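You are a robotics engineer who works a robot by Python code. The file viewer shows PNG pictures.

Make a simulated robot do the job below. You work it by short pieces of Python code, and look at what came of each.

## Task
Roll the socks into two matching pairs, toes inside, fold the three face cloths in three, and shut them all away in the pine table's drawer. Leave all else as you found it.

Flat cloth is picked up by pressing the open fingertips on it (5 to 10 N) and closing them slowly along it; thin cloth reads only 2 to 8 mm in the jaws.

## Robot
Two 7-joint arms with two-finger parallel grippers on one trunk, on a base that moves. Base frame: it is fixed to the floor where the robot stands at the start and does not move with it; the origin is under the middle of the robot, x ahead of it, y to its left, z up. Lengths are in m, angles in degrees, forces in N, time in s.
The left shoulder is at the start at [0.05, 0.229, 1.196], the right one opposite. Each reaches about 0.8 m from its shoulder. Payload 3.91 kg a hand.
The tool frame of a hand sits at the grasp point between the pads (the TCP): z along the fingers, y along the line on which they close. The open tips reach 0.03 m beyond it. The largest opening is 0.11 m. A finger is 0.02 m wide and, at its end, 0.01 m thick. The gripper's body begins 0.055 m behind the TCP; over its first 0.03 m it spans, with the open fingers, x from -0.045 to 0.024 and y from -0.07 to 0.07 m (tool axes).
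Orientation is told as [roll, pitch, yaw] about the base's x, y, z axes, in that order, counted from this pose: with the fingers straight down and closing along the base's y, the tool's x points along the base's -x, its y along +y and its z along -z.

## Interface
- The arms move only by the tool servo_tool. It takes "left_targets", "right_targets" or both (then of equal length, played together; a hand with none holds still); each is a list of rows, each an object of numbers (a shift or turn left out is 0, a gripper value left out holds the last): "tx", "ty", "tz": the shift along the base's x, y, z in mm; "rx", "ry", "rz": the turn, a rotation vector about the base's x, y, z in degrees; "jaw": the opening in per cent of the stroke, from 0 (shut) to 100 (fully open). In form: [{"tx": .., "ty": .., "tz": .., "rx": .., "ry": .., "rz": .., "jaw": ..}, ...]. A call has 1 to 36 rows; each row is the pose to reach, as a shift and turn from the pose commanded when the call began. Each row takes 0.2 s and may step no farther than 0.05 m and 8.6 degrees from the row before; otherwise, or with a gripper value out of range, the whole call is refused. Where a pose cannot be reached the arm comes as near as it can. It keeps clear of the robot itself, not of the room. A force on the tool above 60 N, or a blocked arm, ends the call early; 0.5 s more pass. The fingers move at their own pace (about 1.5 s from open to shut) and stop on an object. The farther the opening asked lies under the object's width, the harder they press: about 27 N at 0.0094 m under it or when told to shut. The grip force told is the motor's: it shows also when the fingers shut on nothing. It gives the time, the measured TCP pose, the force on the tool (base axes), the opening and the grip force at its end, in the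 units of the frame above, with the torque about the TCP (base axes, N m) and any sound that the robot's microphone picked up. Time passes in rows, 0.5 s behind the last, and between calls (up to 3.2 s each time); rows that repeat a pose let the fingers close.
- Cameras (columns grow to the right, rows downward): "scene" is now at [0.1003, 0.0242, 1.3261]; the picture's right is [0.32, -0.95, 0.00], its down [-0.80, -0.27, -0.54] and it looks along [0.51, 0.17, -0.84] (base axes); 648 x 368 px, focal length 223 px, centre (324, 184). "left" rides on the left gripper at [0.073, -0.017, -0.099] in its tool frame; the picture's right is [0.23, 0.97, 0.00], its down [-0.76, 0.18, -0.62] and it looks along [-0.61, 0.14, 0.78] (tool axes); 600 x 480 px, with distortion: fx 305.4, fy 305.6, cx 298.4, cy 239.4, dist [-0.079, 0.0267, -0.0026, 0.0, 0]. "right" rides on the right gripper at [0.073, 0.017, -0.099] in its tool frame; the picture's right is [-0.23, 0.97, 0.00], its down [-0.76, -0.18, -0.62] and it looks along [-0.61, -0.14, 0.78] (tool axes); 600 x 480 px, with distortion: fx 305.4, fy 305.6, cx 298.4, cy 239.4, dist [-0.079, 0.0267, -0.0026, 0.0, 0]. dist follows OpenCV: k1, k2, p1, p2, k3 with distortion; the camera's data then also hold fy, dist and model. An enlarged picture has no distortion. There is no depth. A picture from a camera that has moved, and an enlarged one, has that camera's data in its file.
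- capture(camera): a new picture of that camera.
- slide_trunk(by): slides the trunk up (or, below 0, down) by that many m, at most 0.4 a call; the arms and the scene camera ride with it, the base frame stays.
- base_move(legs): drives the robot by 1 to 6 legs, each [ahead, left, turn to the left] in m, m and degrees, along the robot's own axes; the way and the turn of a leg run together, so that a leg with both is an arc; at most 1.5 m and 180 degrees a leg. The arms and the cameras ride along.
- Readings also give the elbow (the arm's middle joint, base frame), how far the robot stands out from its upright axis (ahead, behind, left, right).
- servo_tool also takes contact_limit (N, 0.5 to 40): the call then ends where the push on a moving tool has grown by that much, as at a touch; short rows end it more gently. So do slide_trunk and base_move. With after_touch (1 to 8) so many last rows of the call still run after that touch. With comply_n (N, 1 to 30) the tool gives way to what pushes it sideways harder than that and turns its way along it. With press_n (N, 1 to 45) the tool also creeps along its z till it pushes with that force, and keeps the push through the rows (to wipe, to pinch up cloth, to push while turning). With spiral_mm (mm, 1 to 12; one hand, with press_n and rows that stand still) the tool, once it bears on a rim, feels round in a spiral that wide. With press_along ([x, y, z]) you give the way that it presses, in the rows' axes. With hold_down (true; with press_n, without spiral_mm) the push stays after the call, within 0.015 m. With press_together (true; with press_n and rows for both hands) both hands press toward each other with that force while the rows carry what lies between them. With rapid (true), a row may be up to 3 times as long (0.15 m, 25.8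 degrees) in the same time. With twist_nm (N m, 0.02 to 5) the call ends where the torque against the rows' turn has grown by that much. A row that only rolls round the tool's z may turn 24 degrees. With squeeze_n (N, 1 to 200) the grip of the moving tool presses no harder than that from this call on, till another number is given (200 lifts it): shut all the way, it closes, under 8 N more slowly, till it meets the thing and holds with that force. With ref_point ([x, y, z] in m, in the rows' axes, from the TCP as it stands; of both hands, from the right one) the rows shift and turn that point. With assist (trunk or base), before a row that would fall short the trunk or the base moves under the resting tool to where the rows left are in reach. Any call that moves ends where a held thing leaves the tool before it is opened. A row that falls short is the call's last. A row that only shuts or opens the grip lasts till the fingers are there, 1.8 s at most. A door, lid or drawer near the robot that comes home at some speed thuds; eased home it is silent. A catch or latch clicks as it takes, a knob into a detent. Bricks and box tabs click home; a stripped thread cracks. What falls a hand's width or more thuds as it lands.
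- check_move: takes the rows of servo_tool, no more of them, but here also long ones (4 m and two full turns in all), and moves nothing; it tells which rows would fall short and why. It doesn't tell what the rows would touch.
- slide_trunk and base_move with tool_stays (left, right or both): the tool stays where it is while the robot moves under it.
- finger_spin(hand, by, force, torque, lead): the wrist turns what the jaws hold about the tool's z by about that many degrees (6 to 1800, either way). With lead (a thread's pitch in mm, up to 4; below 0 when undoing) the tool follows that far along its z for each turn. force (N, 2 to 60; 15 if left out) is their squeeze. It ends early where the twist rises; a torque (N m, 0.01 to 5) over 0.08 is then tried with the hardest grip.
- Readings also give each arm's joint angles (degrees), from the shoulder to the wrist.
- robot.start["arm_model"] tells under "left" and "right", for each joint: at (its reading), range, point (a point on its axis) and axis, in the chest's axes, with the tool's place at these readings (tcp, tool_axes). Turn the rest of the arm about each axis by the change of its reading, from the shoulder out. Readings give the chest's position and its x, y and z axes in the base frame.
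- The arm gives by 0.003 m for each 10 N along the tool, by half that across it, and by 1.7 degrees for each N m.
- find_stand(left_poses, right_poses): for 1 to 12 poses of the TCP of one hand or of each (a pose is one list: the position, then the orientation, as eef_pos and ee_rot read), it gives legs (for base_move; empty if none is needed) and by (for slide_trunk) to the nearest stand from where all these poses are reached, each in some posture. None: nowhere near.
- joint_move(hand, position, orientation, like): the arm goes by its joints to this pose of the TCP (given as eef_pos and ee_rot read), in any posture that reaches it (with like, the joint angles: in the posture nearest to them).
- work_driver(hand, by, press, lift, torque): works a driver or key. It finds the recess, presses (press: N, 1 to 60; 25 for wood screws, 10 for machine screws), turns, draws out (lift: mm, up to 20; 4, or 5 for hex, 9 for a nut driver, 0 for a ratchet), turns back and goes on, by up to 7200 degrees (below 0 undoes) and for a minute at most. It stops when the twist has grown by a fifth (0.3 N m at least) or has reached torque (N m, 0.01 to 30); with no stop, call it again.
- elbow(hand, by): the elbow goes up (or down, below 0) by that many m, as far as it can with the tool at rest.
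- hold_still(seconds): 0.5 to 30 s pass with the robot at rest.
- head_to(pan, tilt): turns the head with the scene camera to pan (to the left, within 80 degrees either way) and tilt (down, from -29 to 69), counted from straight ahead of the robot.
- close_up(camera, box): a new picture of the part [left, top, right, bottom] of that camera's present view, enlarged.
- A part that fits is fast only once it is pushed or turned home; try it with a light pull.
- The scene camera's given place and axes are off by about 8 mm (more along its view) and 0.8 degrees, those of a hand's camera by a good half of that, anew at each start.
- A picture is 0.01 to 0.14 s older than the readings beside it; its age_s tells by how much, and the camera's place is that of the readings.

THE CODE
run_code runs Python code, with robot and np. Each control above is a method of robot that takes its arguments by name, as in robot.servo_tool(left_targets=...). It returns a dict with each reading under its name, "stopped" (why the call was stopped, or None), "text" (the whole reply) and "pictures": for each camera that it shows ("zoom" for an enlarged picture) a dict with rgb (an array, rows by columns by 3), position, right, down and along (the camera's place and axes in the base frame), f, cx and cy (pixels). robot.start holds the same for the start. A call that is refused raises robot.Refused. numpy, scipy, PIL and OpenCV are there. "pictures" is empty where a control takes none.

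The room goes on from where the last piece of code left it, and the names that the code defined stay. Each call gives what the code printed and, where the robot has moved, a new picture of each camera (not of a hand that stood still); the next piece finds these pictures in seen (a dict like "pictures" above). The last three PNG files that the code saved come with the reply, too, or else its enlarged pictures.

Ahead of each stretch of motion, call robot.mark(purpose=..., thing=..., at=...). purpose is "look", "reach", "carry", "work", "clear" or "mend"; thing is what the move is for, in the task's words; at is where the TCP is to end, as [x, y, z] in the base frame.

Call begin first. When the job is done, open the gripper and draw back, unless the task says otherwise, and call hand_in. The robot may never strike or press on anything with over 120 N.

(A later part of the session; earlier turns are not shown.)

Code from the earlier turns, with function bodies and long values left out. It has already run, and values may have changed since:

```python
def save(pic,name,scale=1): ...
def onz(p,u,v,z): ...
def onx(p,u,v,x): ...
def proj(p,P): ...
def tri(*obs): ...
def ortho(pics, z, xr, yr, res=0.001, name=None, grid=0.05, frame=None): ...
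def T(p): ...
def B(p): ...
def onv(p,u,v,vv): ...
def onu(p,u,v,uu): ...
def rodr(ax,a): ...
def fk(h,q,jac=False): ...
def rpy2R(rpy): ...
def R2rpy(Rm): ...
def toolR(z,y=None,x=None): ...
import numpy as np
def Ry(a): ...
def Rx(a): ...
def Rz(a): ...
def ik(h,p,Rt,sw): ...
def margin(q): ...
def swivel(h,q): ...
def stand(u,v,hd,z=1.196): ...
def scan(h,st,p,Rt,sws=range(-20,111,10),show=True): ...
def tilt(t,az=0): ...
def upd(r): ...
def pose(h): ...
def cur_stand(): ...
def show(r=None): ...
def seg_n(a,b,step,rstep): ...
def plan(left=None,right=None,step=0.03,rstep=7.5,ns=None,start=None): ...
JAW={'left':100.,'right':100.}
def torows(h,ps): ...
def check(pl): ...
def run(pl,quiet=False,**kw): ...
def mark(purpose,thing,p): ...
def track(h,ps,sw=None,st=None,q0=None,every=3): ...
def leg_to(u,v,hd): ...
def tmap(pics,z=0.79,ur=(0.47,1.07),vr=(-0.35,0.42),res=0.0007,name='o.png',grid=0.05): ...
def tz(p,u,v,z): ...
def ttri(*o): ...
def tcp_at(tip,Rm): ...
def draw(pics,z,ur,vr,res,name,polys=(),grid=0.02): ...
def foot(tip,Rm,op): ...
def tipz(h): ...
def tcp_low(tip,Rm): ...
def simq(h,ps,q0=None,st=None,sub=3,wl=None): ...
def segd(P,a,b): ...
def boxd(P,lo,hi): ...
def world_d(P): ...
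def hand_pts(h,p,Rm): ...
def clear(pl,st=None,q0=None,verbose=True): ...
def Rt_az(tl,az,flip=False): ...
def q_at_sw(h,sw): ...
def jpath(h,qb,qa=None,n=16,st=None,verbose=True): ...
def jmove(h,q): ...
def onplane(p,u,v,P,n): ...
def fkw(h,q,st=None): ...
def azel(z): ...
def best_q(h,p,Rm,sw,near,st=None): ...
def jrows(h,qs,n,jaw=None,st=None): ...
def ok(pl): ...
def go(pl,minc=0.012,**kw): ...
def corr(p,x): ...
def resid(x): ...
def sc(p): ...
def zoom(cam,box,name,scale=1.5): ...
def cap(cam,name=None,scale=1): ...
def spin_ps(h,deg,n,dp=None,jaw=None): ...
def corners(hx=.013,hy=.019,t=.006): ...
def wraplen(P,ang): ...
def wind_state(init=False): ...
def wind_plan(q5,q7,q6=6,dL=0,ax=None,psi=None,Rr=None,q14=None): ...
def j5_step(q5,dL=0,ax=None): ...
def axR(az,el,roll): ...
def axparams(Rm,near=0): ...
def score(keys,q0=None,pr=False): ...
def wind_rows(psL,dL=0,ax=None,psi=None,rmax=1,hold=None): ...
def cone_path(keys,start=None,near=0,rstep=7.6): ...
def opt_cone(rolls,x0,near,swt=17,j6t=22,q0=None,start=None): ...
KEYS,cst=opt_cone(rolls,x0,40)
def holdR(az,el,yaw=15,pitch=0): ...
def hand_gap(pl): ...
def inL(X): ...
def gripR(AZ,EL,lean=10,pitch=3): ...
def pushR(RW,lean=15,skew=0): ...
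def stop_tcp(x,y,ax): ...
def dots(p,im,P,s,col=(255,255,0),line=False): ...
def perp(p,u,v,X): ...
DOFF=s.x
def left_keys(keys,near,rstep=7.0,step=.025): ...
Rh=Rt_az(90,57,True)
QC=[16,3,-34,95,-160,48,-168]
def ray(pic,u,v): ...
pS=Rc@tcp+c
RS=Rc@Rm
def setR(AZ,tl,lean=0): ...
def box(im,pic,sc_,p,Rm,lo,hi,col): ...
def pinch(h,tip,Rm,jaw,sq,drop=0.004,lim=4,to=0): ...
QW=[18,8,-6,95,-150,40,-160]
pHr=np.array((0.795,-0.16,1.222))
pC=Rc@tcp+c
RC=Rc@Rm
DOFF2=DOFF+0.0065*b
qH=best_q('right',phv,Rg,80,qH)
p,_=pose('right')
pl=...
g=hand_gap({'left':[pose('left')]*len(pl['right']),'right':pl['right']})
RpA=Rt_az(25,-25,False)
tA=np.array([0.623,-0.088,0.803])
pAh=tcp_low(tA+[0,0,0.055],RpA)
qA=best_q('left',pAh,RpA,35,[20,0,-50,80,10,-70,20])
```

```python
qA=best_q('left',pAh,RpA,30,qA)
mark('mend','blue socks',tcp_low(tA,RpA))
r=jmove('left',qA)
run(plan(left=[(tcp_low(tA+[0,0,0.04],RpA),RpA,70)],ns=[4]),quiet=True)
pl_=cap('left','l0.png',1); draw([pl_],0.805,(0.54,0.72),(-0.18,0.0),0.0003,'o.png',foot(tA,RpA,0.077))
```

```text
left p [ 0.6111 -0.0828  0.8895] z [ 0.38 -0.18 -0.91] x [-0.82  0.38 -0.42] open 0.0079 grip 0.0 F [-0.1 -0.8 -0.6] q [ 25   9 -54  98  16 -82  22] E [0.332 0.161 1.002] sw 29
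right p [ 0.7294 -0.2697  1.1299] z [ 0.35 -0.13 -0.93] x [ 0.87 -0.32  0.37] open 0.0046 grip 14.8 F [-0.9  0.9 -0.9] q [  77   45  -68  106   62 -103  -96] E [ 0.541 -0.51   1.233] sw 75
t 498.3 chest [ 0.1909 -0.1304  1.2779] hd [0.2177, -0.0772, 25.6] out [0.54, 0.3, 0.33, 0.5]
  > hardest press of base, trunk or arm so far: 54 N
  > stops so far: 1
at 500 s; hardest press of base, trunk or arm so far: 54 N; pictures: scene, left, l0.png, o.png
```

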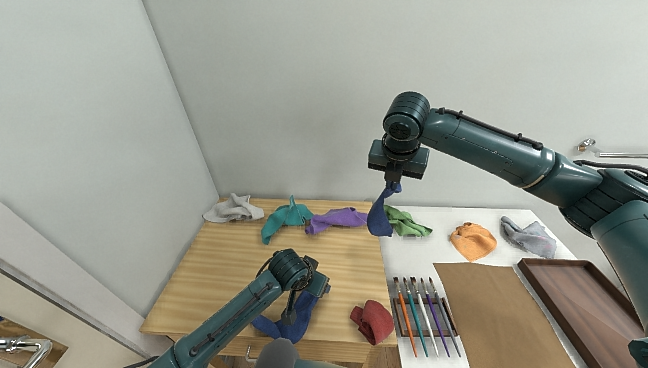

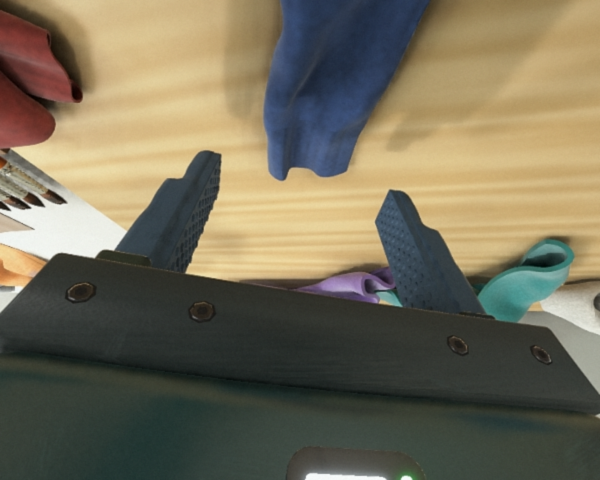

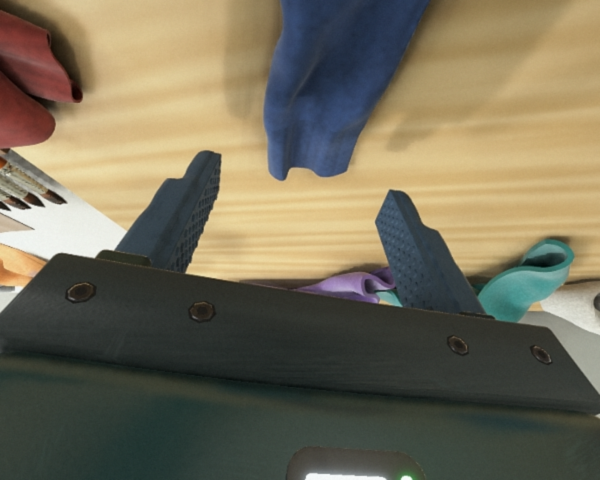

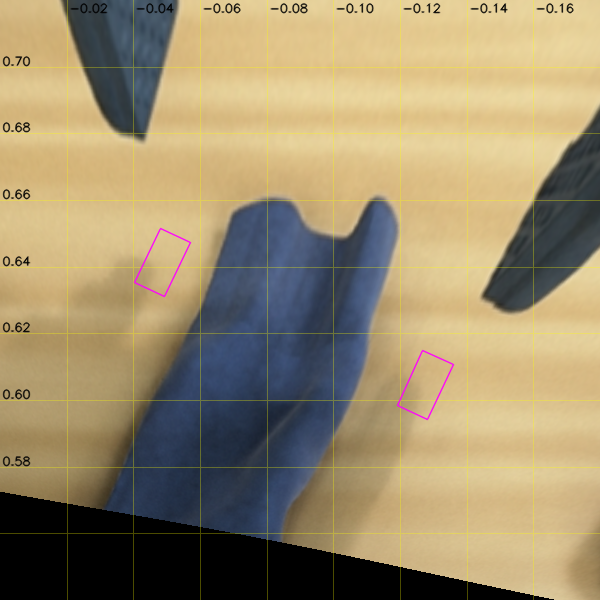

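```python
tA=np.array([0.625,-0.084,0.803])
r=pinch('left',tA,RpA,66,9)
pA,_=pose('left'); pR,RmR=pose('right')
def yawR(az,tl=0): return Rt_az(tl,az,True)
WL=[(pA+[0.02,-0.005,0.04],RpA,0),((0.70,-0.02,0.98),Rt_az(40,-20,False)),((0.73,0.10,1.06),Rt_az(55,-12,False)),((0.74,0.19,1.11),Rt_az(62,-5,False))]
WR=[((0.72,-0.265,1.13),yawR(-50,16),0),((0.69,-0.25,1.125),yawR(-110,8)),((0.66,-0.22,1.12),yawR(-165,4)),((0.64,-0.18,1.115),yawR(-208,0))]
pl=plan(left=WL,right=WR,step=.025); w,res=clear(pl); hand_gap(pl); print(len(pl['left']),[np.round(o[0]).astype(int).tolist() for o in res['right'][::5]])
```

```text
touch True 0.8011
left p [ 0.6131 -0.0785  0.833 ] z [ 0.39 -0.18 -0.9 ] x [-0.82  0.38 -0.43] open 0.0057 grip 8.1 F [-0.2 -0.7 -0.1] q [ 22   9 -55  90  14 -72  20] E [0.319 0.159 0.996] sw 29
right p [ 0.7293 -0.2697  1.13  ] z [ 0.35 -0.13 -0.93] x [ 0.87 -0.32  0.37] open 0.0046 grip 14.3 F [-1.1  1.  -1. ] q [  77   45  -68  106   62 -103  -96] E [ 0.541 -0.51   1.233] sw 75
t 509.3 chest [ 0.1909 -0.1304  1.2779] hd [0.2177, -0.0772, 25.6] out [0.54, 0.3, 0.33, 0.5]
  > left_mean force: [0.05, -0.76, -0.35]
  > right_mean force: [-1.15, 0.6, -1.16]
  > left joints allow a turn about the tool's z of: [270.0, -50.0]
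  > hardest press of base, trunk or arm so far: 54 N
  > stops so far: 1
  left clear (-0.006, 'upper', 'lever', 27) margin 30 err 0.000 end q [ 31  33 -22 107  29 -60  17] E [0.32 0.29 1.06]
  right clear (0.25, 'body', 'back', 5) margin 2 err 0.001 end q [  73   33  -64  106   81 -109  106] E [ 0.56 -0.45  1.21]
hand gap 0.13 14
28 [[77, 44, -68, 105, 63, -105, -91], [79, 39, -68, 99, 69, -113, -61], [81, 38, -71, 96, 79, -113, -26], [78, 38, -68, 97, 83, -113, 10], [76, 38, -65, 101, 85, -111, 48], [74, 35, -64, 105, 82, -109, 89]]
at 509 s; hardest press of base, trunk or arm so far: 54 N; pictures: scene, left
```

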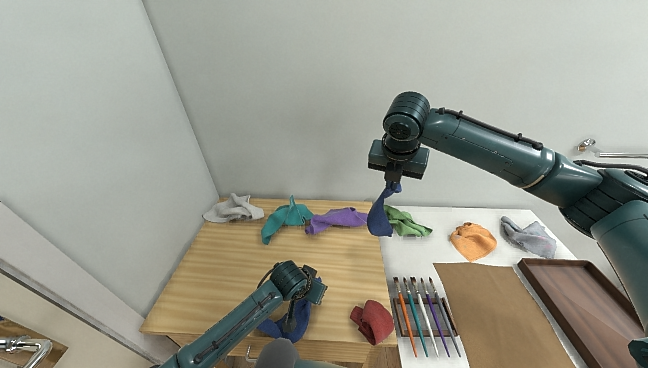

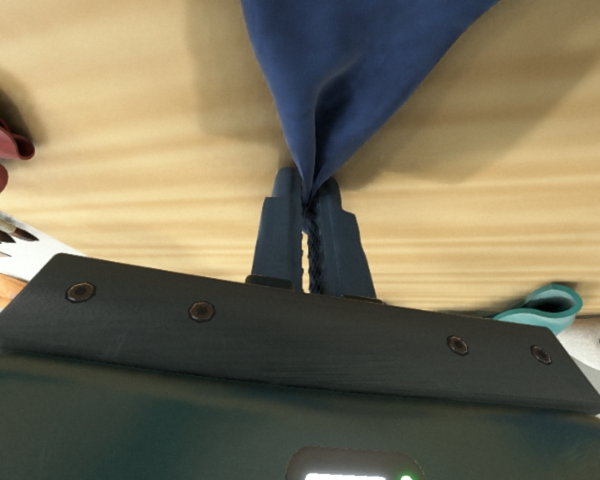

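```python
import itertools
best=[]
for t1,a1,t2,a2,t3,a3 in itertools.product((25,45),(-45,-20,0),(35,60),(-45,-20,10),(55,80),(-20,15)):
    WL=[(pA+[0.02,-0.005,0.04],RpA,0),((0.70,-0.02,0.98),Rt_az(t1,a1,False)),((0.75,0.09,1.06),Rt_az(t2,a2,False)),((0.78,0.19,1.11),Rt_az(t3,a3,False))]
    pl=plan(left=WL,step=.03); w,res=clear(pl,verbose=False); mm=min(margin(o[0]) for o in res['left'])
    best.append((min(w,0.06)+min(mm,15)/1000,round(w,3),round(mm),(t1,a1,t2,a2,t3,a3),len(pl['left']),np.round(res['left'][-1][1],2).tolist()))
best.sort(key=lambda x:(-x[0],x[4])); [print(x[1:]) for x in best[:8]];
```

```text
(0.041, 30, (45, -20, 60, 10, 55, 15), 16, [0.39, 0.23, 1.06])
(0.041, 30, (25, -45, 60, 10, 55, 15), 20, [0.39, 0.23, 1.06])
(0.04, 21, (45, 0, 35, 10, 55, 15), 16, [0.39, 0.24, 1.07])
(0.04, 20, (25, 0, 35, -20, 55, 15), 18, [0.39, 0.23, 1.06])
(0.038, 25, (25, -20, 35, -20, 55, 15), 18, [0.39, 0.24, 1.07])
(0.037, 20, (25, 0, 35, 10, 55, 15), 16, [0.39, 0.24, 1.07])
(0.036, 21, (45, -20, 35, 10, 55, 15), 16, [0.39, 0.24, 1.07])
(0.036, 30, (45, 0, 60, 10, 55, 15), 16, [0.39, 0.24, 1.07])
at 509 s; hardest press of base, trunk or arm so far: 54 N; pictures: none, as the robot has not moved
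```

```python
def spinR(az,tl=22,ta=65): return toolR(tilt(tl,ta),x=[np.cos(np.radians(az)),np.sin(np.radians(az)),0])
WL=[(pA+[0.02,-0.005,0.04],RpA,0),((0.70,-0.02,0.98),Rt_az(45,-20,False)),((0.75,0.09,1.06),Rt_az(60,10,False)),((0.78,0.19,1.11),Rt_az(55,15,False))]
WR=[((0.72,-0.265,1.13),spinR(-50,22,20),0),((0.69,-0.25,1.125),spinR(-105,24,55)),((0.65,-0.21,1.12),spinR(-160,25,65)),((0.60,-0.14,1.115),spinR(-208,25,70))]
pl=plan(left=WL,right=WR,step=.025); w,res=clear(pl); g=hand_gap(pl); print(len(pl['left']),[np.round(o[0]).astype(int).tolist() for o in res['right'][::5]])
```

```text
left clear (0.041, 'upper', 'lever', 27) margin 30 err 0.001 end q [ 40  19 -25  97   7 -77  30] E [0.39 0.23 1.06]
  right clear (0.257, 'cam', 'back', 0) margin 13 err 0.001 end q [ 54  35 -47 124  69 -97 109] E [ 0.53 -0.47  1.13]
hand gap 0.16 15
28 [[76, 46, -66, 107, 64, -102, -91], [68, 51, -57, 111, 69, -93, -60], [62, 52, -51, 112, 75, -91, -28], [59, 51, -47, 115, 77, -90, 7], [56, 48, -45, 119, 76, -91, 44], [55, 39, -47, 123, 71, -95, 90]]
at 509 s; hardest press of base, trunk or arm so far: 54 N; pictures: none, as the robot has not moved
```

```python
mark('mend','blue socks',(0.60,-0.14,1.115))
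r=go(pl,minc=0.03); robot.hold_still(seconds=0.8)
za=zoom('scene',[170,130,400,330],'za.png',2)
```

```text
left clear (0.041, 'upper', 'lever', 27) margin 30 err 0.001 end q [ 40  19 -25  97   7 -77  30] E [0.39 0.23 1.06]
  right clear (0.257, 'cam', 'back', 0) margin 13 err 0.001 end q [ 54  35 -47 124  69 -97 109] E [ 0.53 -0.47  1.13]
28 rows; right hand would fall short: row 27, 28 (row 27: joint 3, 7 at its end (1 is at the shoulder); short by 0.001 m and 45.0 degrees; another posture of the arm reaches the last pose; with assist the robot looks for a place from which the rows are in reach)
NOT RUN: reach
at 510 s; hardest press of base, trunk or arm so far: 54 N; pictures: scene, za.png
```

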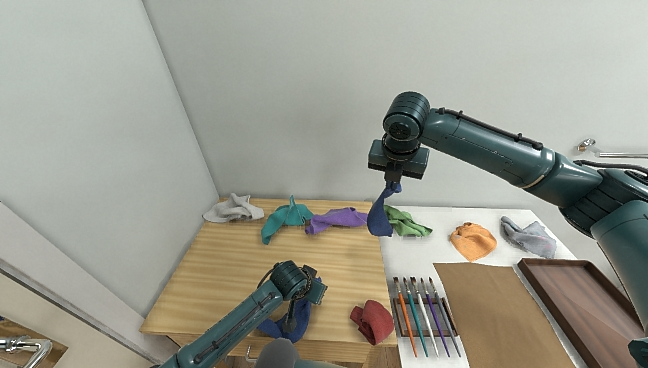

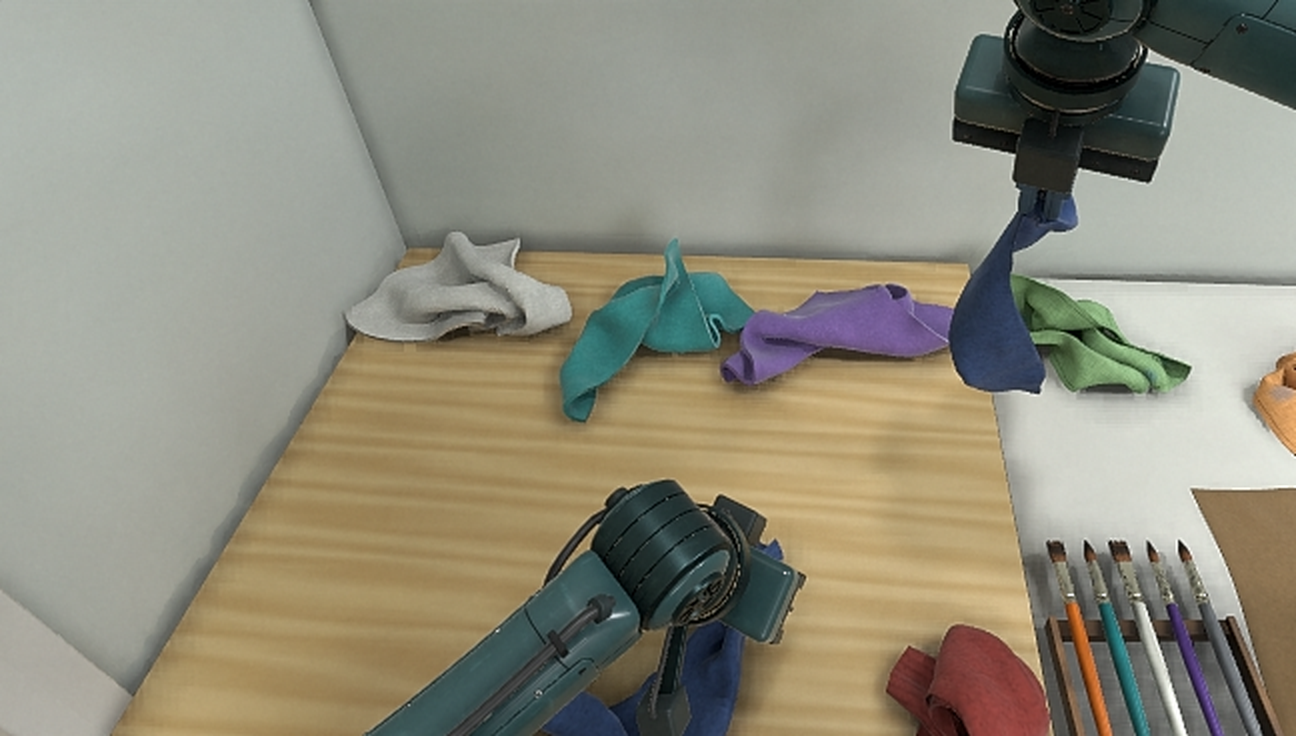

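```python
import inspect
print(WL); print(WR)
cap('scene','s.png',2)
```

```text
[(array([ 0.6331, -0.0835,  0.873 ]), array([[-0.8214,  0.4226,  0.383 ],
       [ 0.383 ,  0.9063, -0.1786],
       [-0.4226, -0.    , -0.9063]]), 0), ((0.7, -0.02, 0.98), array([[-0.6645,  0.342 ,  0.6645],
       [ 0.2418,  0.9397, -0.2418],
       [-0.7071,  0.    , -0.7071]])), ((0.75, 0.09, 1.06), array([[-0.4924, -0.1736,  0.8529],
       [-0.0868,  0.9848,  0.1504],
       [-0.866 , -0.    , -0.5   ]])), ((0.78, 0.19, 1.11), array([[-0.554 , -0.2588,  0.7912],
       [-0.1485,  0.9659,  0.212 ],
       [-0.8192,  0.    , -0.5736]]))]
[((0.72, -0.265, 1.13), array([[ 0.6027, -0.7162,  0.352 ],
       [-0.789 , -0.6009,  0.1281],
       [ 0.1198, -0.3549, -0.9272]]), 0), ((0.69, -0.25, 1.125), array([[-0.1836, -0.9549,  0.2333],
       [-0.9075,  0.2559,  0.3332],
       [-0.3779, -0.1505, -0.9135]])), ((0.65, -0.21, 1.12), array([[-0.9288, -0.3248,  0.1786],
       [-0.2385,  0.8924,  0.383 ],
       [-0.2838,  0.3131, -0.9063]])), ((0.6, -0.14, 1.115), array([[-0.893 ,  0.4262,  0.1445],
       [ 0.4469,  0.8016,  0.3971],
       [ 0.0534,  0.4192, -0.9063]]))]
at 510 s; hardest press of base, trunk or arm so far: 54 N; pictures: s.png
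```

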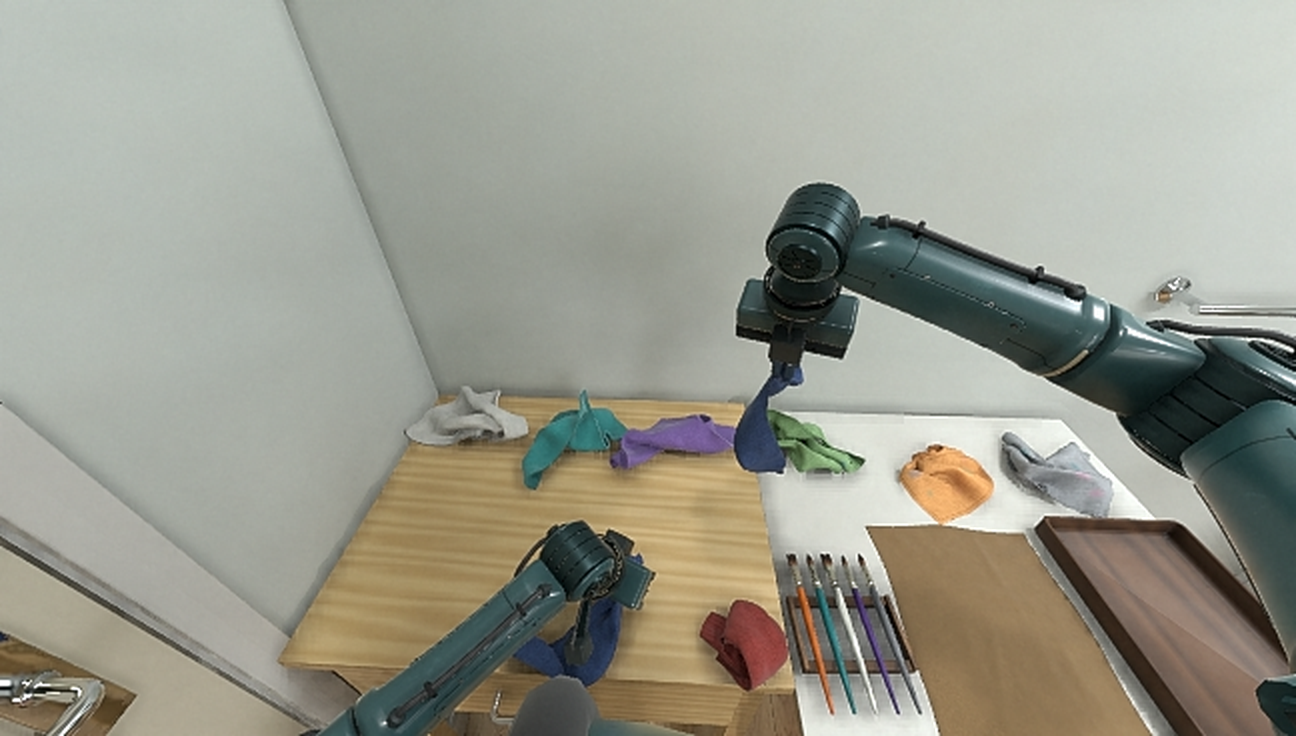

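```python
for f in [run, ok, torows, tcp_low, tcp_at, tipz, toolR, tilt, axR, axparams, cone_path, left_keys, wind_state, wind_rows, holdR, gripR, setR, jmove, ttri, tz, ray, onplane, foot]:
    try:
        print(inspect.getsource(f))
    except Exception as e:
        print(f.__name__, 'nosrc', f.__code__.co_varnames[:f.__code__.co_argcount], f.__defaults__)
print(KEYS,QC,QW,pC,RC,pS,RS,Rh,pHr,qH,DOFF,DOFF2)
pl=plan(left=WL,right=WR); print(len(pl['left'])); clear(pl); hand_gap(pl)
```

```text
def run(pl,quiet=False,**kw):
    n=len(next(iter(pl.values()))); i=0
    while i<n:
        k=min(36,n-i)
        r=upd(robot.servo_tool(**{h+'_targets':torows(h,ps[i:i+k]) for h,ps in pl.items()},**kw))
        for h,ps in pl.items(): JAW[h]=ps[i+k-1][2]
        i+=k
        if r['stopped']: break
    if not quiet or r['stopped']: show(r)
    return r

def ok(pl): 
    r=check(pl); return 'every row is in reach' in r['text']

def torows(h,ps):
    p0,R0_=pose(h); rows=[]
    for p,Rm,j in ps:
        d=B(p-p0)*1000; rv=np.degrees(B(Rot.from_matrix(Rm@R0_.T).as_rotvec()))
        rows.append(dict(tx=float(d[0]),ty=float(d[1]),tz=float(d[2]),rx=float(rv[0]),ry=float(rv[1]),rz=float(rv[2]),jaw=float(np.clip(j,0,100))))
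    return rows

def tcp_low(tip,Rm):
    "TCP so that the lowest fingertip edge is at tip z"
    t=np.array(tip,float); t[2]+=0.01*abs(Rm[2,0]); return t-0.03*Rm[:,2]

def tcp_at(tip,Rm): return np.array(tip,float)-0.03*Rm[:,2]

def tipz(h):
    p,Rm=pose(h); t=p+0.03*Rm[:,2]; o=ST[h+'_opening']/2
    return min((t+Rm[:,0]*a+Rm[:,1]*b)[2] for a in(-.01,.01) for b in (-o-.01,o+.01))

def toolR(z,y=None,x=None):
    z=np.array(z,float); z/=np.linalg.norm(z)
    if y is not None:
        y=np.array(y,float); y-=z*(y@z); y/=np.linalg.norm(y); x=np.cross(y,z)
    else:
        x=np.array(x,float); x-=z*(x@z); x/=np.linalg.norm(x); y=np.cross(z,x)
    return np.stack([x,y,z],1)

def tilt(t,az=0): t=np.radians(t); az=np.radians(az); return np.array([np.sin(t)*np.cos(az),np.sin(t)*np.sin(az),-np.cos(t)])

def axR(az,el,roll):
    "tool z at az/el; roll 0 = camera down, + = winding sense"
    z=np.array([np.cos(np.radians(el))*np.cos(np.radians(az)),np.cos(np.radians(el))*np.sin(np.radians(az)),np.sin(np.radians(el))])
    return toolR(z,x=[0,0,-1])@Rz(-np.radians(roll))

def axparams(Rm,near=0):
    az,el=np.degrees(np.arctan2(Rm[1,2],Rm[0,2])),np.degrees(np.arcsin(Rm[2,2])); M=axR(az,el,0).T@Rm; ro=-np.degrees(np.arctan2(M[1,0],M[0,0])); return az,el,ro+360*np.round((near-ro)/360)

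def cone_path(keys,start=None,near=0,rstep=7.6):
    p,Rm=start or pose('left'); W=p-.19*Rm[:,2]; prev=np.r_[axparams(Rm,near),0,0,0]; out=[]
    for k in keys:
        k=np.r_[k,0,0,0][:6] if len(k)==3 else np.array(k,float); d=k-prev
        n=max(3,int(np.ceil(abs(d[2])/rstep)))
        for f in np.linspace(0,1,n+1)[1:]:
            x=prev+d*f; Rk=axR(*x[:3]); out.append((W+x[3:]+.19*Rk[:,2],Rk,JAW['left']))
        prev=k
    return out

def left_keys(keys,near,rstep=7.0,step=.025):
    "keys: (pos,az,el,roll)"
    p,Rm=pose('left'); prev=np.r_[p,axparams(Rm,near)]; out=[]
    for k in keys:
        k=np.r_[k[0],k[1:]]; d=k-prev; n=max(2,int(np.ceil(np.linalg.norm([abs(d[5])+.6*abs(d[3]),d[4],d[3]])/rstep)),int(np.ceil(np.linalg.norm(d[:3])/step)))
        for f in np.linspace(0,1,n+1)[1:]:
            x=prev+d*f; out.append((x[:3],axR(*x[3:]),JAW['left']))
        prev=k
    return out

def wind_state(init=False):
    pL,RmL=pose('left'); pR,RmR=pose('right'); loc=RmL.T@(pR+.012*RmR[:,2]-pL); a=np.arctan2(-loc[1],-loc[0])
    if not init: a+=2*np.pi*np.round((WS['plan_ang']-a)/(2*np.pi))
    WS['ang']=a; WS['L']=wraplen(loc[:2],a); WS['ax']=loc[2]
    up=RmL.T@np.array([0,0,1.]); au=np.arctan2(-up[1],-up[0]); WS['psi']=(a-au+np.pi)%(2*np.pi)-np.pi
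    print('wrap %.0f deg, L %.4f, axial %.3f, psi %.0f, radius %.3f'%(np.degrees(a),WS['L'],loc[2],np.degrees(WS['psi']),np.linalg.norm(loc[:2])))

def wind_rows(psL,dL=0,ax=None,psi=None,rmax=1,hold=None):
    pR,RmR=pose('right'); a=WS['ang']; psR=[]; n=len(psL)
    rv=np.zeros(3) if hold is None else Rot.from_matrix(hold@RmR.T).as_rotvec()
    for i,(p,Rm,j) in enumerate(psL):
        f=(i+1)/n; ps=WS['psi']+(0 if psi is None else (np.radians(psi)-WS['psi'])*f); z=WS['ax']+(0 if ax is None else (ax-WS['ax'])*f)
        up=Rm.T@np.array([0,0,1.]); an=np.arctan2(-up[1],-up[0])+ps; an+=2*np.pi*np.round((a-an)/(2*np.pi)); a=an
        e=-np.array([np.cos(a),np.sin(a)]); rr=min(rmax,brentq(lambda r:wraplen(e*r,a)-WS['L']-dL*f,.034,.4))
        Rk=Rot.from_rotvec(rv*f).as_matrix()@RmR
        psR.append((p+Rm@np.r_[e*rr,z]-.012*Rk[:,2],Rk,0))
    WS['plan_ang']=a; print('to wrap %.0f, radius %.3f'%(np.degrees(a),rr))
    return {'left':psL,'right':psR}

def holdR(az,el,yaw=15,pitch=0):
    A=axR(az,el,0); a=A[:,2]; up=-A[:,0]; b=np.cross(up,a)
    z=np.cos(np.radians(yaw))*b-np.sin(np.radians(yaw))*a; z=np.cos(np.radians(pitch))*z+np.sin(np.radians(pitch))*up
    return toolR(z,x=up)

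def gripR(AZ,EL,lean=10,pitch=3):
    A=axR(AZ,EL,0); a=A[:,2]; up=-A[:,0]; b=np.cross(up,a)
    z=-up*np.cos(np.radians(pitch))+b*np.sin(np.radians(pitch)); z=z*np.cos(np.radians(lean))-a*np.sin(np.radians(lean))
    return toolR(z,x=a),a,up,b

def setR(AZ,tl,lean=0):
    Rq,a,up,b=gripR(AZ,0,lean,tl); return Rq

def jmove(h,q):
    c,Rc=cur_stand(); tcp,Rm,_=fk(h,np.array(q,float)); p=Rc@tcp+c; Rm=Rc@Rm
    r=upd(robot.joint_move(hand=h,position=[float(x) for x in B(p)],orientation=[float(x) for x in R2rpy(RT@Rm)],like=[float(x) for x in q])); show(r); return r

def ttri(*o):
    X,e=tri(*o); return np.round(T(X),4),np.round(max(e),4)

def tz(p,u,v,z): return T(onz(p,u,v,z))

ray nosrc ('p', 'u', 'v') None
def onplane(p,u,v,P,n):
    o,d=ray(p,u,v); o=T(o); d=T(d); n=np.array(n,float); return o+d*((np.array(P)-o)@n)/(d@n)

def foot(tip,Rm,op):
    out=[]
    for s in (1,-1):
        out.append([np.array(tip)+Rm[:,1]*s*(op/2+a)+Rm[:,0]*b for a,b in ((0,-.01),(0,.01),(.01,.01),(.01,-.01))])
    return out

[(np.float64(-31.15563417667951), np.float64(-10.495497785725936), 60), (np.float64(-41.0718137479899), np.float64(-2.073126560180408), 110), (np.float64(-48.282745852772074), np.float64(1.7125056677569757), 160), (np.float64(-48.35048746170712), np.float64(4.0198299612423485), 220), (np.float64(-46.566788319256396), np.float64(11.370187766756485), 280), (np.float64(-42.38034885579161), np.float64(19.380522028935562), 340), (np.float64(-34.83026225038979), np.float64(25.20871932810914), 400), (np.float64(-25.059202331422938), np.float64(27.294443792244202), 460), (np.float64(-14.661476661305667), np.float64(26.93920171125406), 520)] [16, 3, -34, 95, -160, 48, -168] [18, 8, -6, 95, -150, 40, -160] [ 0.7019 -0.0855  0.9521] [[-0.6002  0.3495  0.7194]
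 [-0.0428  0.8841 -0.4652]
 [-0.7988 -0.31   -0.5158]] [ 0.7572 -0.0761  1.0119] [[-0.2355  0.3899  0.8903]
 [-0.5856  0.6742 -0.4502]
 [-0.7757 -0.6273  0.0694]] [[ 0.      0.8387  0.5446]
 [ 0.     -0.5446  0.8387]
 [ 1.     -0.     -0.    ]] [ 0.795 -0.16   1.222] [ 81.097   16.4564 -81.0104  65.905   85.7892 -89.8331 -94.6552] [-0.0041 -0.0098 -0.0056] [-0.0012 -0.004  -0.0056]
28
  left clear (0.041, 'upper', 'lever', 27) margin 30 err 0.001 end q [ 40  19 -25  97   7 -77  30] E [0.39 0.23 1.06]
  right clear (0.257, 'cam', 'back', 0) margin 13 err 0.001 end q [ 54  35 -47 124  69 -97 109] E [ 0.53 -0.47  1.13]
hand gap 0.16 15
at 510 s; hardest press of base, trunk or arm so far: 54 N; pictures: none, as the robot has not moved
```

```python
mark('carry','blue socks',(0.60,-0.14,1.115))
pl=plan(left=WL[:2],right=WR[:2]); r=go(pl,quiet=True)
if r is not None and not r['stopped']:
    pl=plan(left=WL[2:],right=WR[2:]); r=go(pl)
cap('scene','s.png',2)
```

```text
left clear (0.062, 'upper', 'lever', 12) margin 30 err 0.000 end q [ 29  15 -44 102  18 -69  19] E [0.35 0.2  1.02]
  right clear (0.257, 'cam', 'back', 0) margin 13 err 0.001 end q [ 60  53 -48 114  77 -88 -15] E [ 0.5  -0.55  1.19]
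13 rows; every row is in reach
  left clear (0.043, 'upper', 'lever', 14) margin 36 err 0.001 end q [ 40  19 -24  97   7 -77  30] E [0.39 0.23 1.06]
  right clear (0.268, 'upper', 'white', 14) margin 17 err 0.001 end q [ 53  34 -46 124  68 -98 109] E [ 0.53 -0.47  1.13]
15 rows; every row is in reach
left p [0.7794 0.1898 1.1112] z [ 0.79  0.21 -0.58] x [-0.56 -0.15 -0.82] open 0.0056 grip 7.5 F [-0.4 -1.8  0.2] q [ 40  19 -24  97   7 -77  30] E [0.386 0.23  1.064] sw 30
right p [ 0.5992 -0.1399  1.115 ] z [ 0.14  0.4  -0.9 ] x [-0.9   0.44  0.05] open 0.0039 grip 12.8 F [-0.5  1.3 -1.5] q [ 53  34 -46 124  68 -98 109] E [ 0.526 -0.47   1.131] sw 54
t 516.9 chest [ 0.1909 -0.1304  1.2782] hd [0.2177, -0.0772, 25.6] out [0.67, 0.3, 0.39, 0.46]
  > left joints allow a turn about the tool's z of: [280.0, -130.0]
  > right joints allow a turn about the tool's z of: [70.0, -280.0]
  > hardest press of base, trunk or arm so far: 54 N
  > stops so far: 1
at 517 s; hardest press of base, trunk or arm so far: 54 N; pictures: scene, right, left, s.png
```

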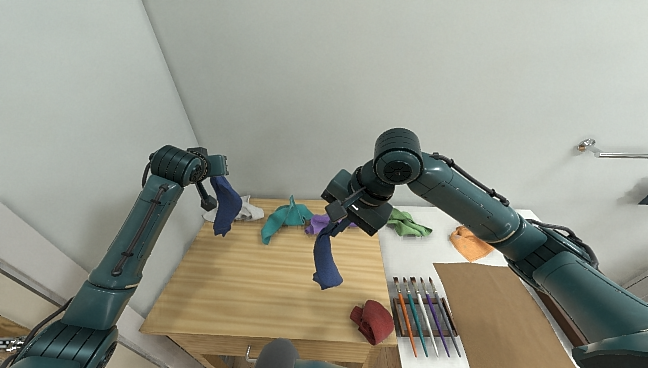

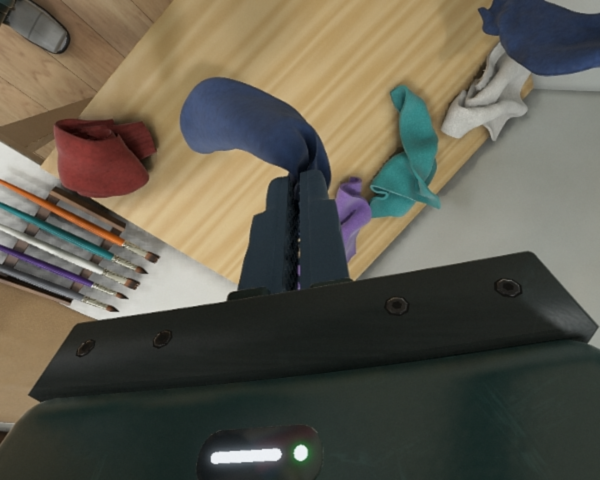

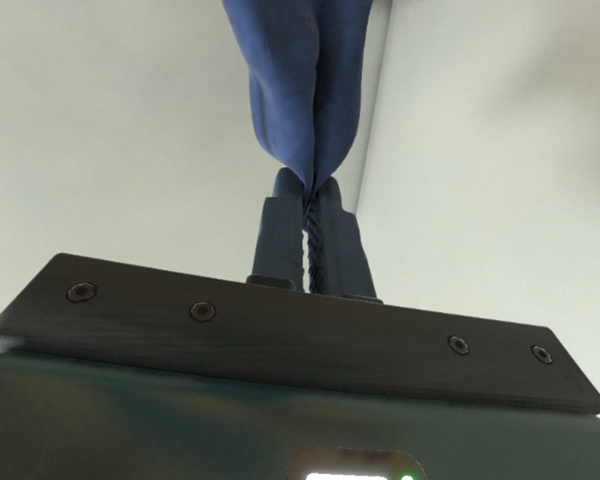

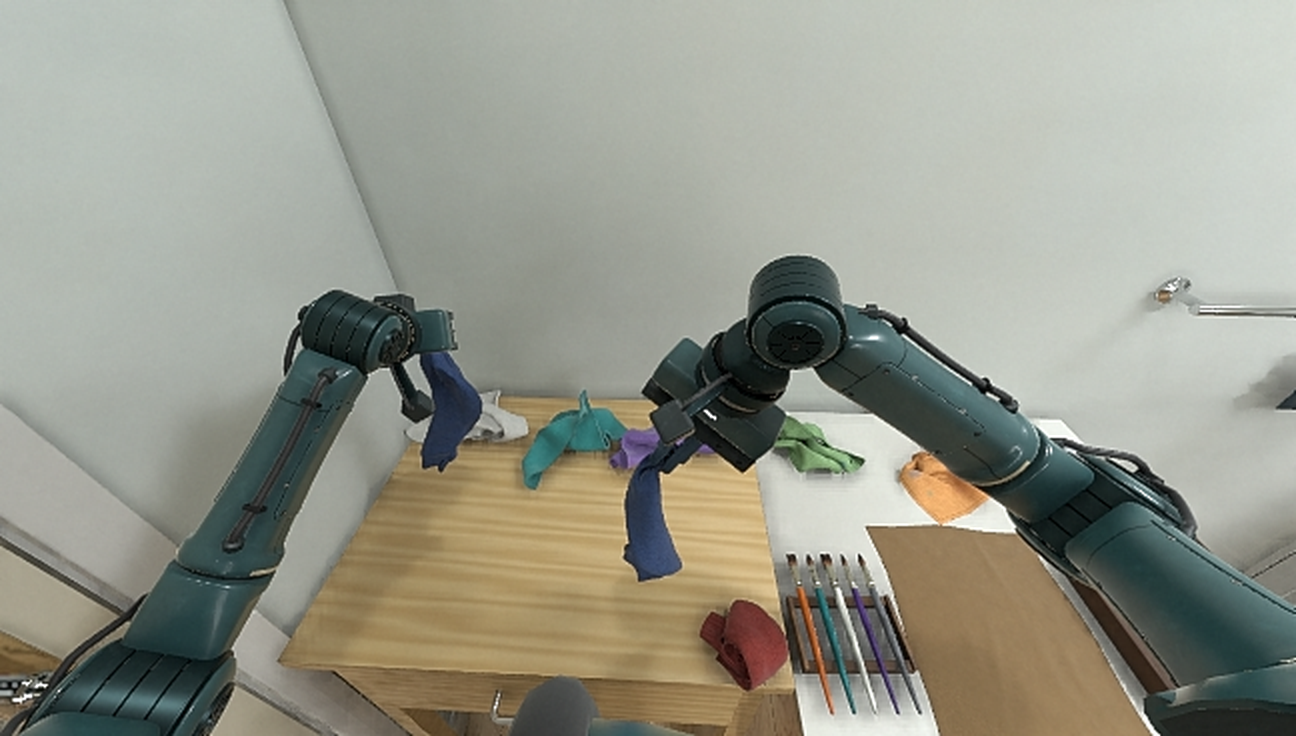

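```python
zB=zoom('scene',[285,200,385,300],'a.png',2)
zA=zoom('scene',[175,160,265,250],'b.png',2)
cr=cap('right','c.png',1.5)
```

```text
at 521 s; hardest press of base, trunk or arm so far: 54 N; pictures: a.png, b.png, c.png
```

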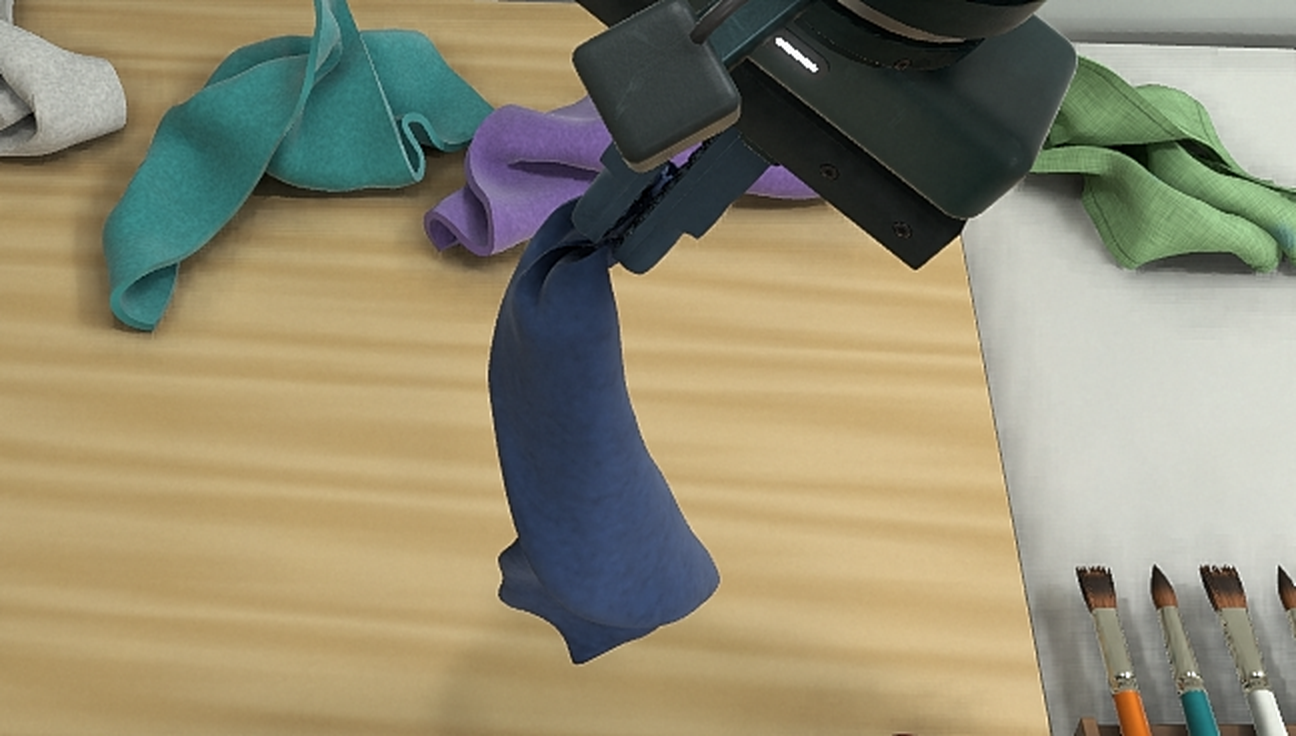

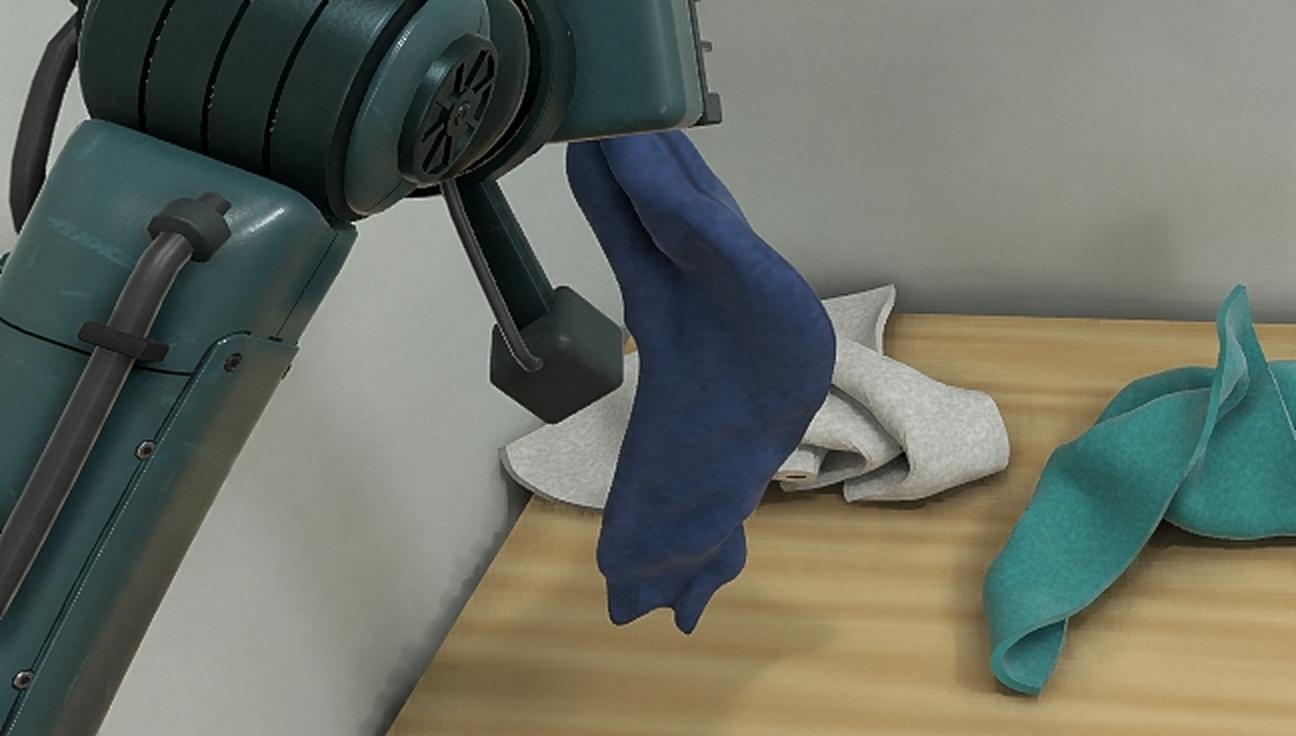

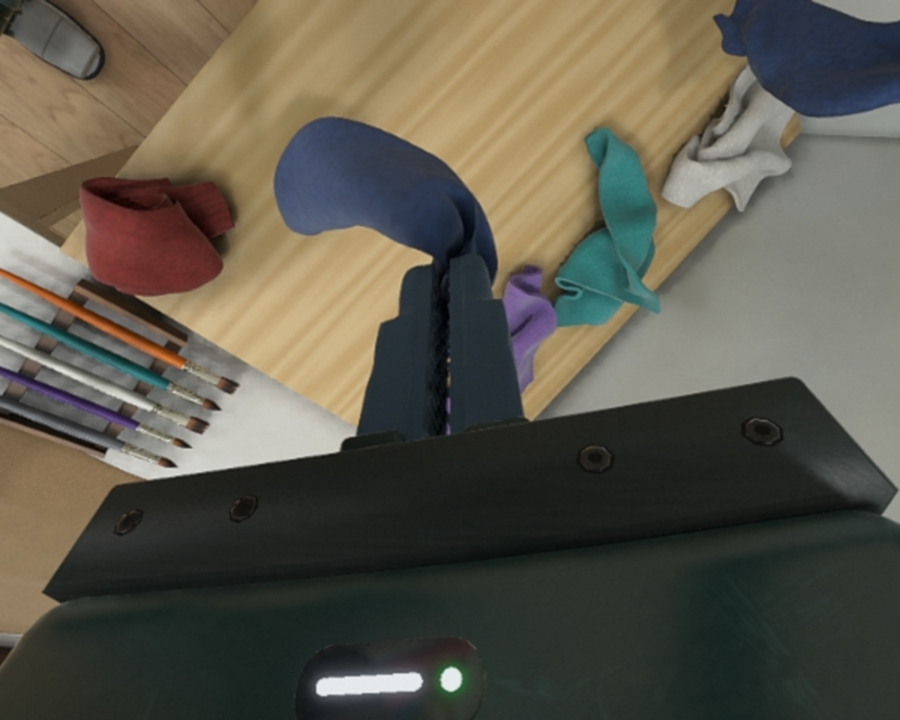

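```python
print(pose('left'),pose('right'),JAW)
for nm,(x,y) in dict(toe1=(578,662),toe2=(500,592),heel=(718,580),top=(600,250)).items():
    print(nm,[np.round(tz(zB,x/2,y/2,z),3) for z in (.82,.85,.88,.92,.95)])
print(ttri((zB,718/2,580/2),(cr,290/1.5,228/1.5)))
print(ttri((zB,590/2,625/2),(cr,300/1.5,130/1.5)))
print('A toe',ttri((zA,688/2,632/2),(cr,715/1.5,17/1.5)),ttri((zA,746/2,560/2),(cr,724/1.5,52/1.5)),'heel',ttri((zA,834/2,350/2),(cr,850/1.5,115/1.5)))
```

```text
(array([0.7794, 0.1898, 1.1112]), array([[-0.5571, -0.2585,  0.7892],
       [-0.1482,  0.966 ,  0.2118],
       [-0.8171,  0.001 , -0.5764]])) (array([ 0.5992, -0.1399,  1.115 ]), array([[-0.8952,  0.4218,  0.144 ],
       [ 0.4424,  0.8017,  0.402 ],
       [ 0.0541,  0.4236, -0.9042]])) {'left': 0.0, 'right': 0.0}
toe1 [array([ 0.607, -0.116,  0.82 ]), array([ 0.592, -0.116,  0.85 ]), array([ 0.578, -0.117,  0.88 ]), array([ 0.558, -0.117,  0.92 ]), array([ 0.544, -0.117,  0.95 ])]
toe2 [array([ 0.634, -0.084,  0.82 ]), array([ 0.618, -0.086,  0.85 ]), array([ 0.602, -0.088,  0.88 ]), array([ 0.581, -0.09 ,  0.92 ]), array([ 0.565, -0.092,  0.95 ])]
heel [array([ 0.642, -0.171,  0.82 ]), array([ 0.626, -0.168,  0.85 ]), array([ 0.61 , -0.166,  0.88 ]), array([ 0.588, -0.163,  0.92 ]), array([ 0.572, -0.161,  0.95 ])]
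top [array([ 0.806, -0.119,  0.82 ]), array([ 0.782, -0.12 ,  0.85 ]), array([ 0.758, -0.12 ,  0.88 ]), array([ 0.725, -0.12 ,  0.92 ]), array([ 0.701, -0.12 ,  0.95 ])]
(array([ 0.5936, -0.1624,  0.9095]), np.float64(0.0014))
(array([ 0.5564, -0.1182,  0.949 ]), np.float64(0.0024))
A toe (array([0.7365, 0.2086, 0.876 ]), np.float64(0.0026)) (array([0.7534, 0.1861, 0.8983]), np.float64(0.0017)) heel (array([0.7385, 0.1117, 1.0382]), np.float64(0.0103))
at 521 s; hardest press of base, trunk or arm so far: 54 N; pictures: none, as the robot has not moved
```

```python
z1=zoom('scene',[310,215,352,250],'a.png',2)
z2=zoom('right',[170,60,370,220],'b.png',2)
```

```text
at 521 s; hardest press of base, trunk or arm so far: 54 N; pictures: a.png, b.png
```

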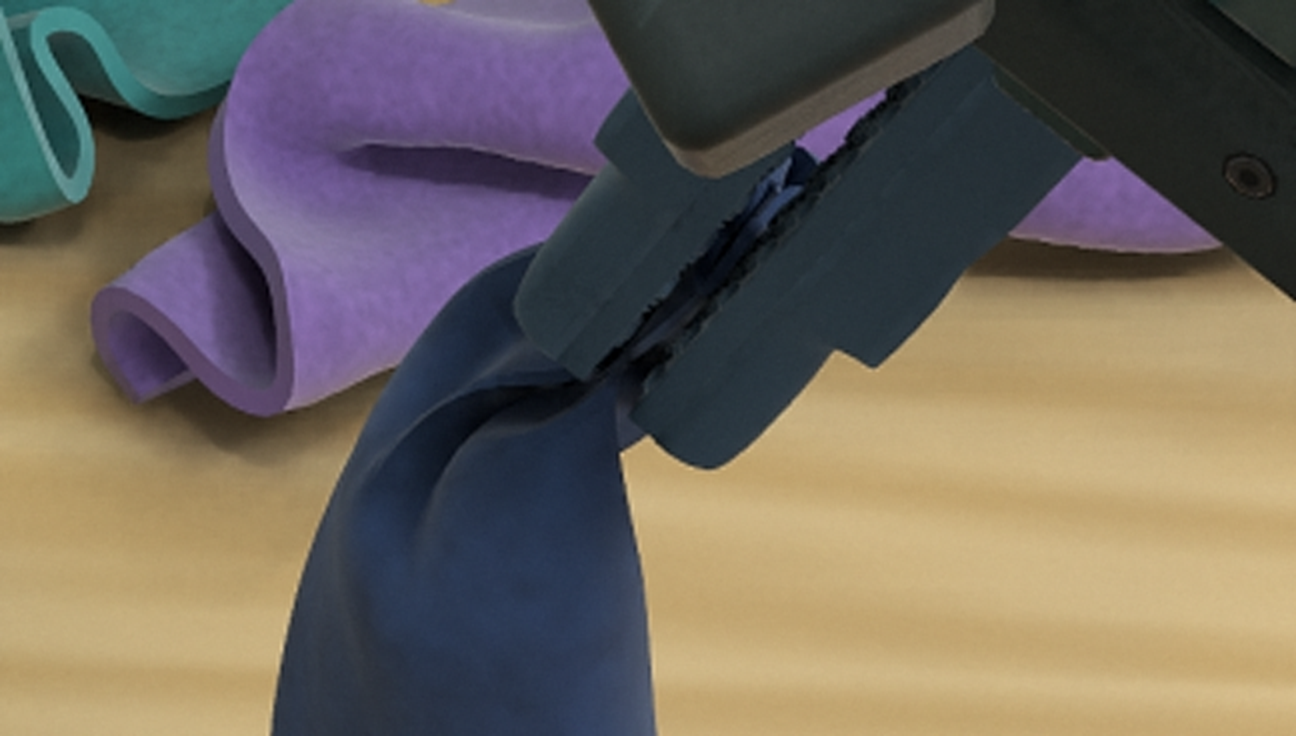

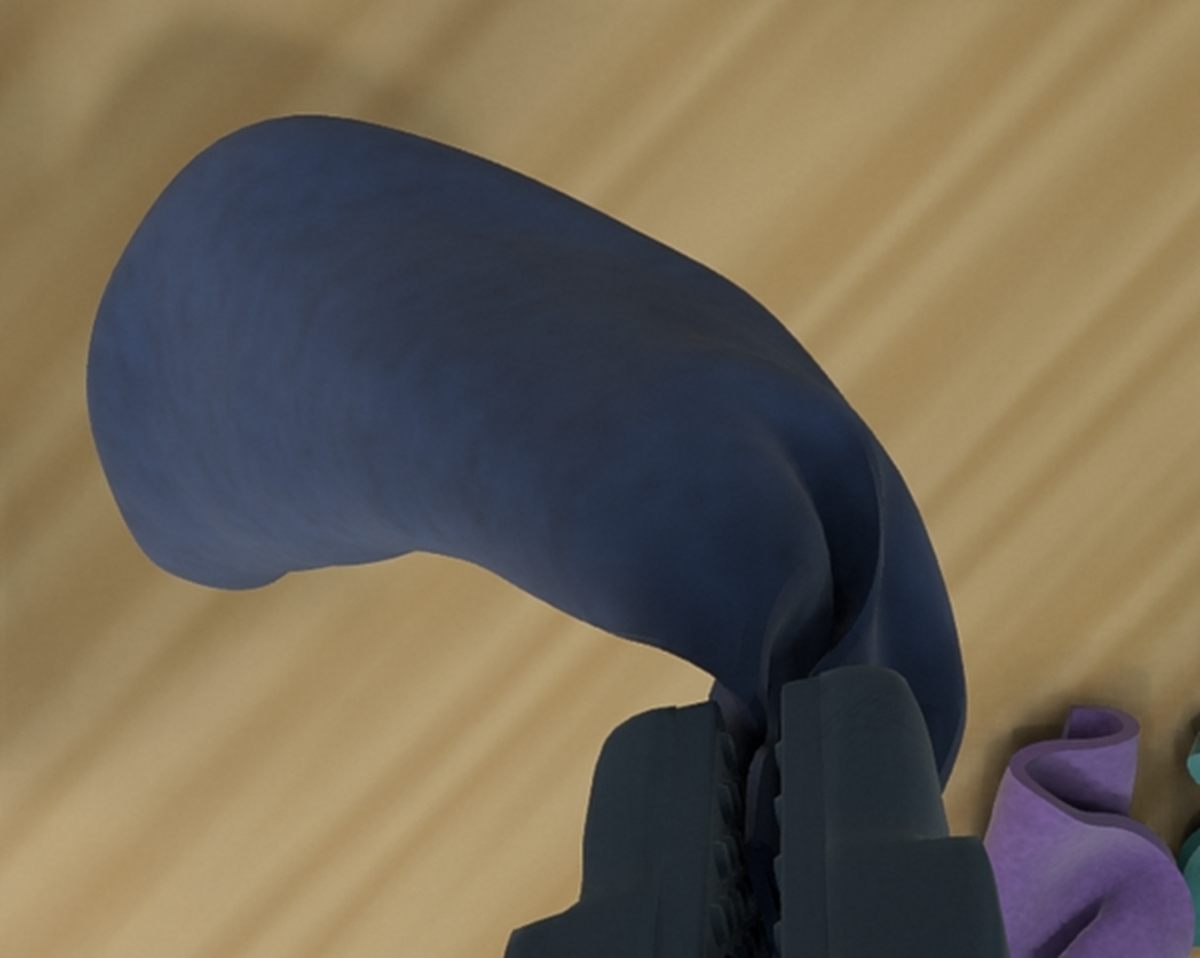

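```python
W=[((0.515,-0.03,1.112),spinR(-208,22,65),0),((0.52,-0.03,1.07),spinR(-208,22,65),0),((0.575,-0.06,1.01),spinR(-205,22,60),0),((0.65,-0.10,0.95),spinR(-198,22,55),0),((0.705,-0.12,0.90),spinR(-188,22,45),0)]
pl=plan(right=W,step=.02); clear(pl)
mark('carry','blue sock',(0.705,-0.12,0.90))
r=go(pl)
zB=zoom('scene',[220,220,400,360],'a.png',2)
```

```text
right clear (0.123, 'body', 'table', 24) margin 8 err 0.001 end q [ 51  29 -72  90  47 -66  79] E [ 0.52 -0.44  1.1 ]
  right clear (0.123, 'body', 'table', 24) margin 8 err 0.001 end q [ 51  29 -72  90  47 -66  79] E [ 0.52 -0.44  1.1 ]
25 rows; every row is in reach
left p [0.7794 0.1894 1.1108] z [ 0.79  0.21 -0.58] x [-0.56 -0.15 -0.82] open 0.0056 grip 7.1 F [-0.3 -1.5  0. ] q [ 40  19 -24  97   7 -77  30] E [0.386 0.23  1.064] sw 30
right p [ 0.7056 -0.1205  0.8991] z [ 0.27  0.26 -0.93] x [-0.95  0.21 -0.22] open 0.0037 grip 12.8 F [-1.   1.2 -1.5] q [ 54  29 -78  89  49 -64  82] E [ 0.53  -0.44   1.118] sw 72
t 526.1 chest [ 0.1911 -0.1304  1.2787] hd [0.2177, -0.0772, 25.6] out [0.67, 0.3, 0.39, 0.43]
  > right joints allow a turn about the tool's z of: [130.0, -280.0]
  > hardest press of base, trunk or arm so far: 54 N
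  > stops so far: 1
at 526 s; hardest press of base, trunk or arm so far: 54 N; pictures: scene, right, a.png
```

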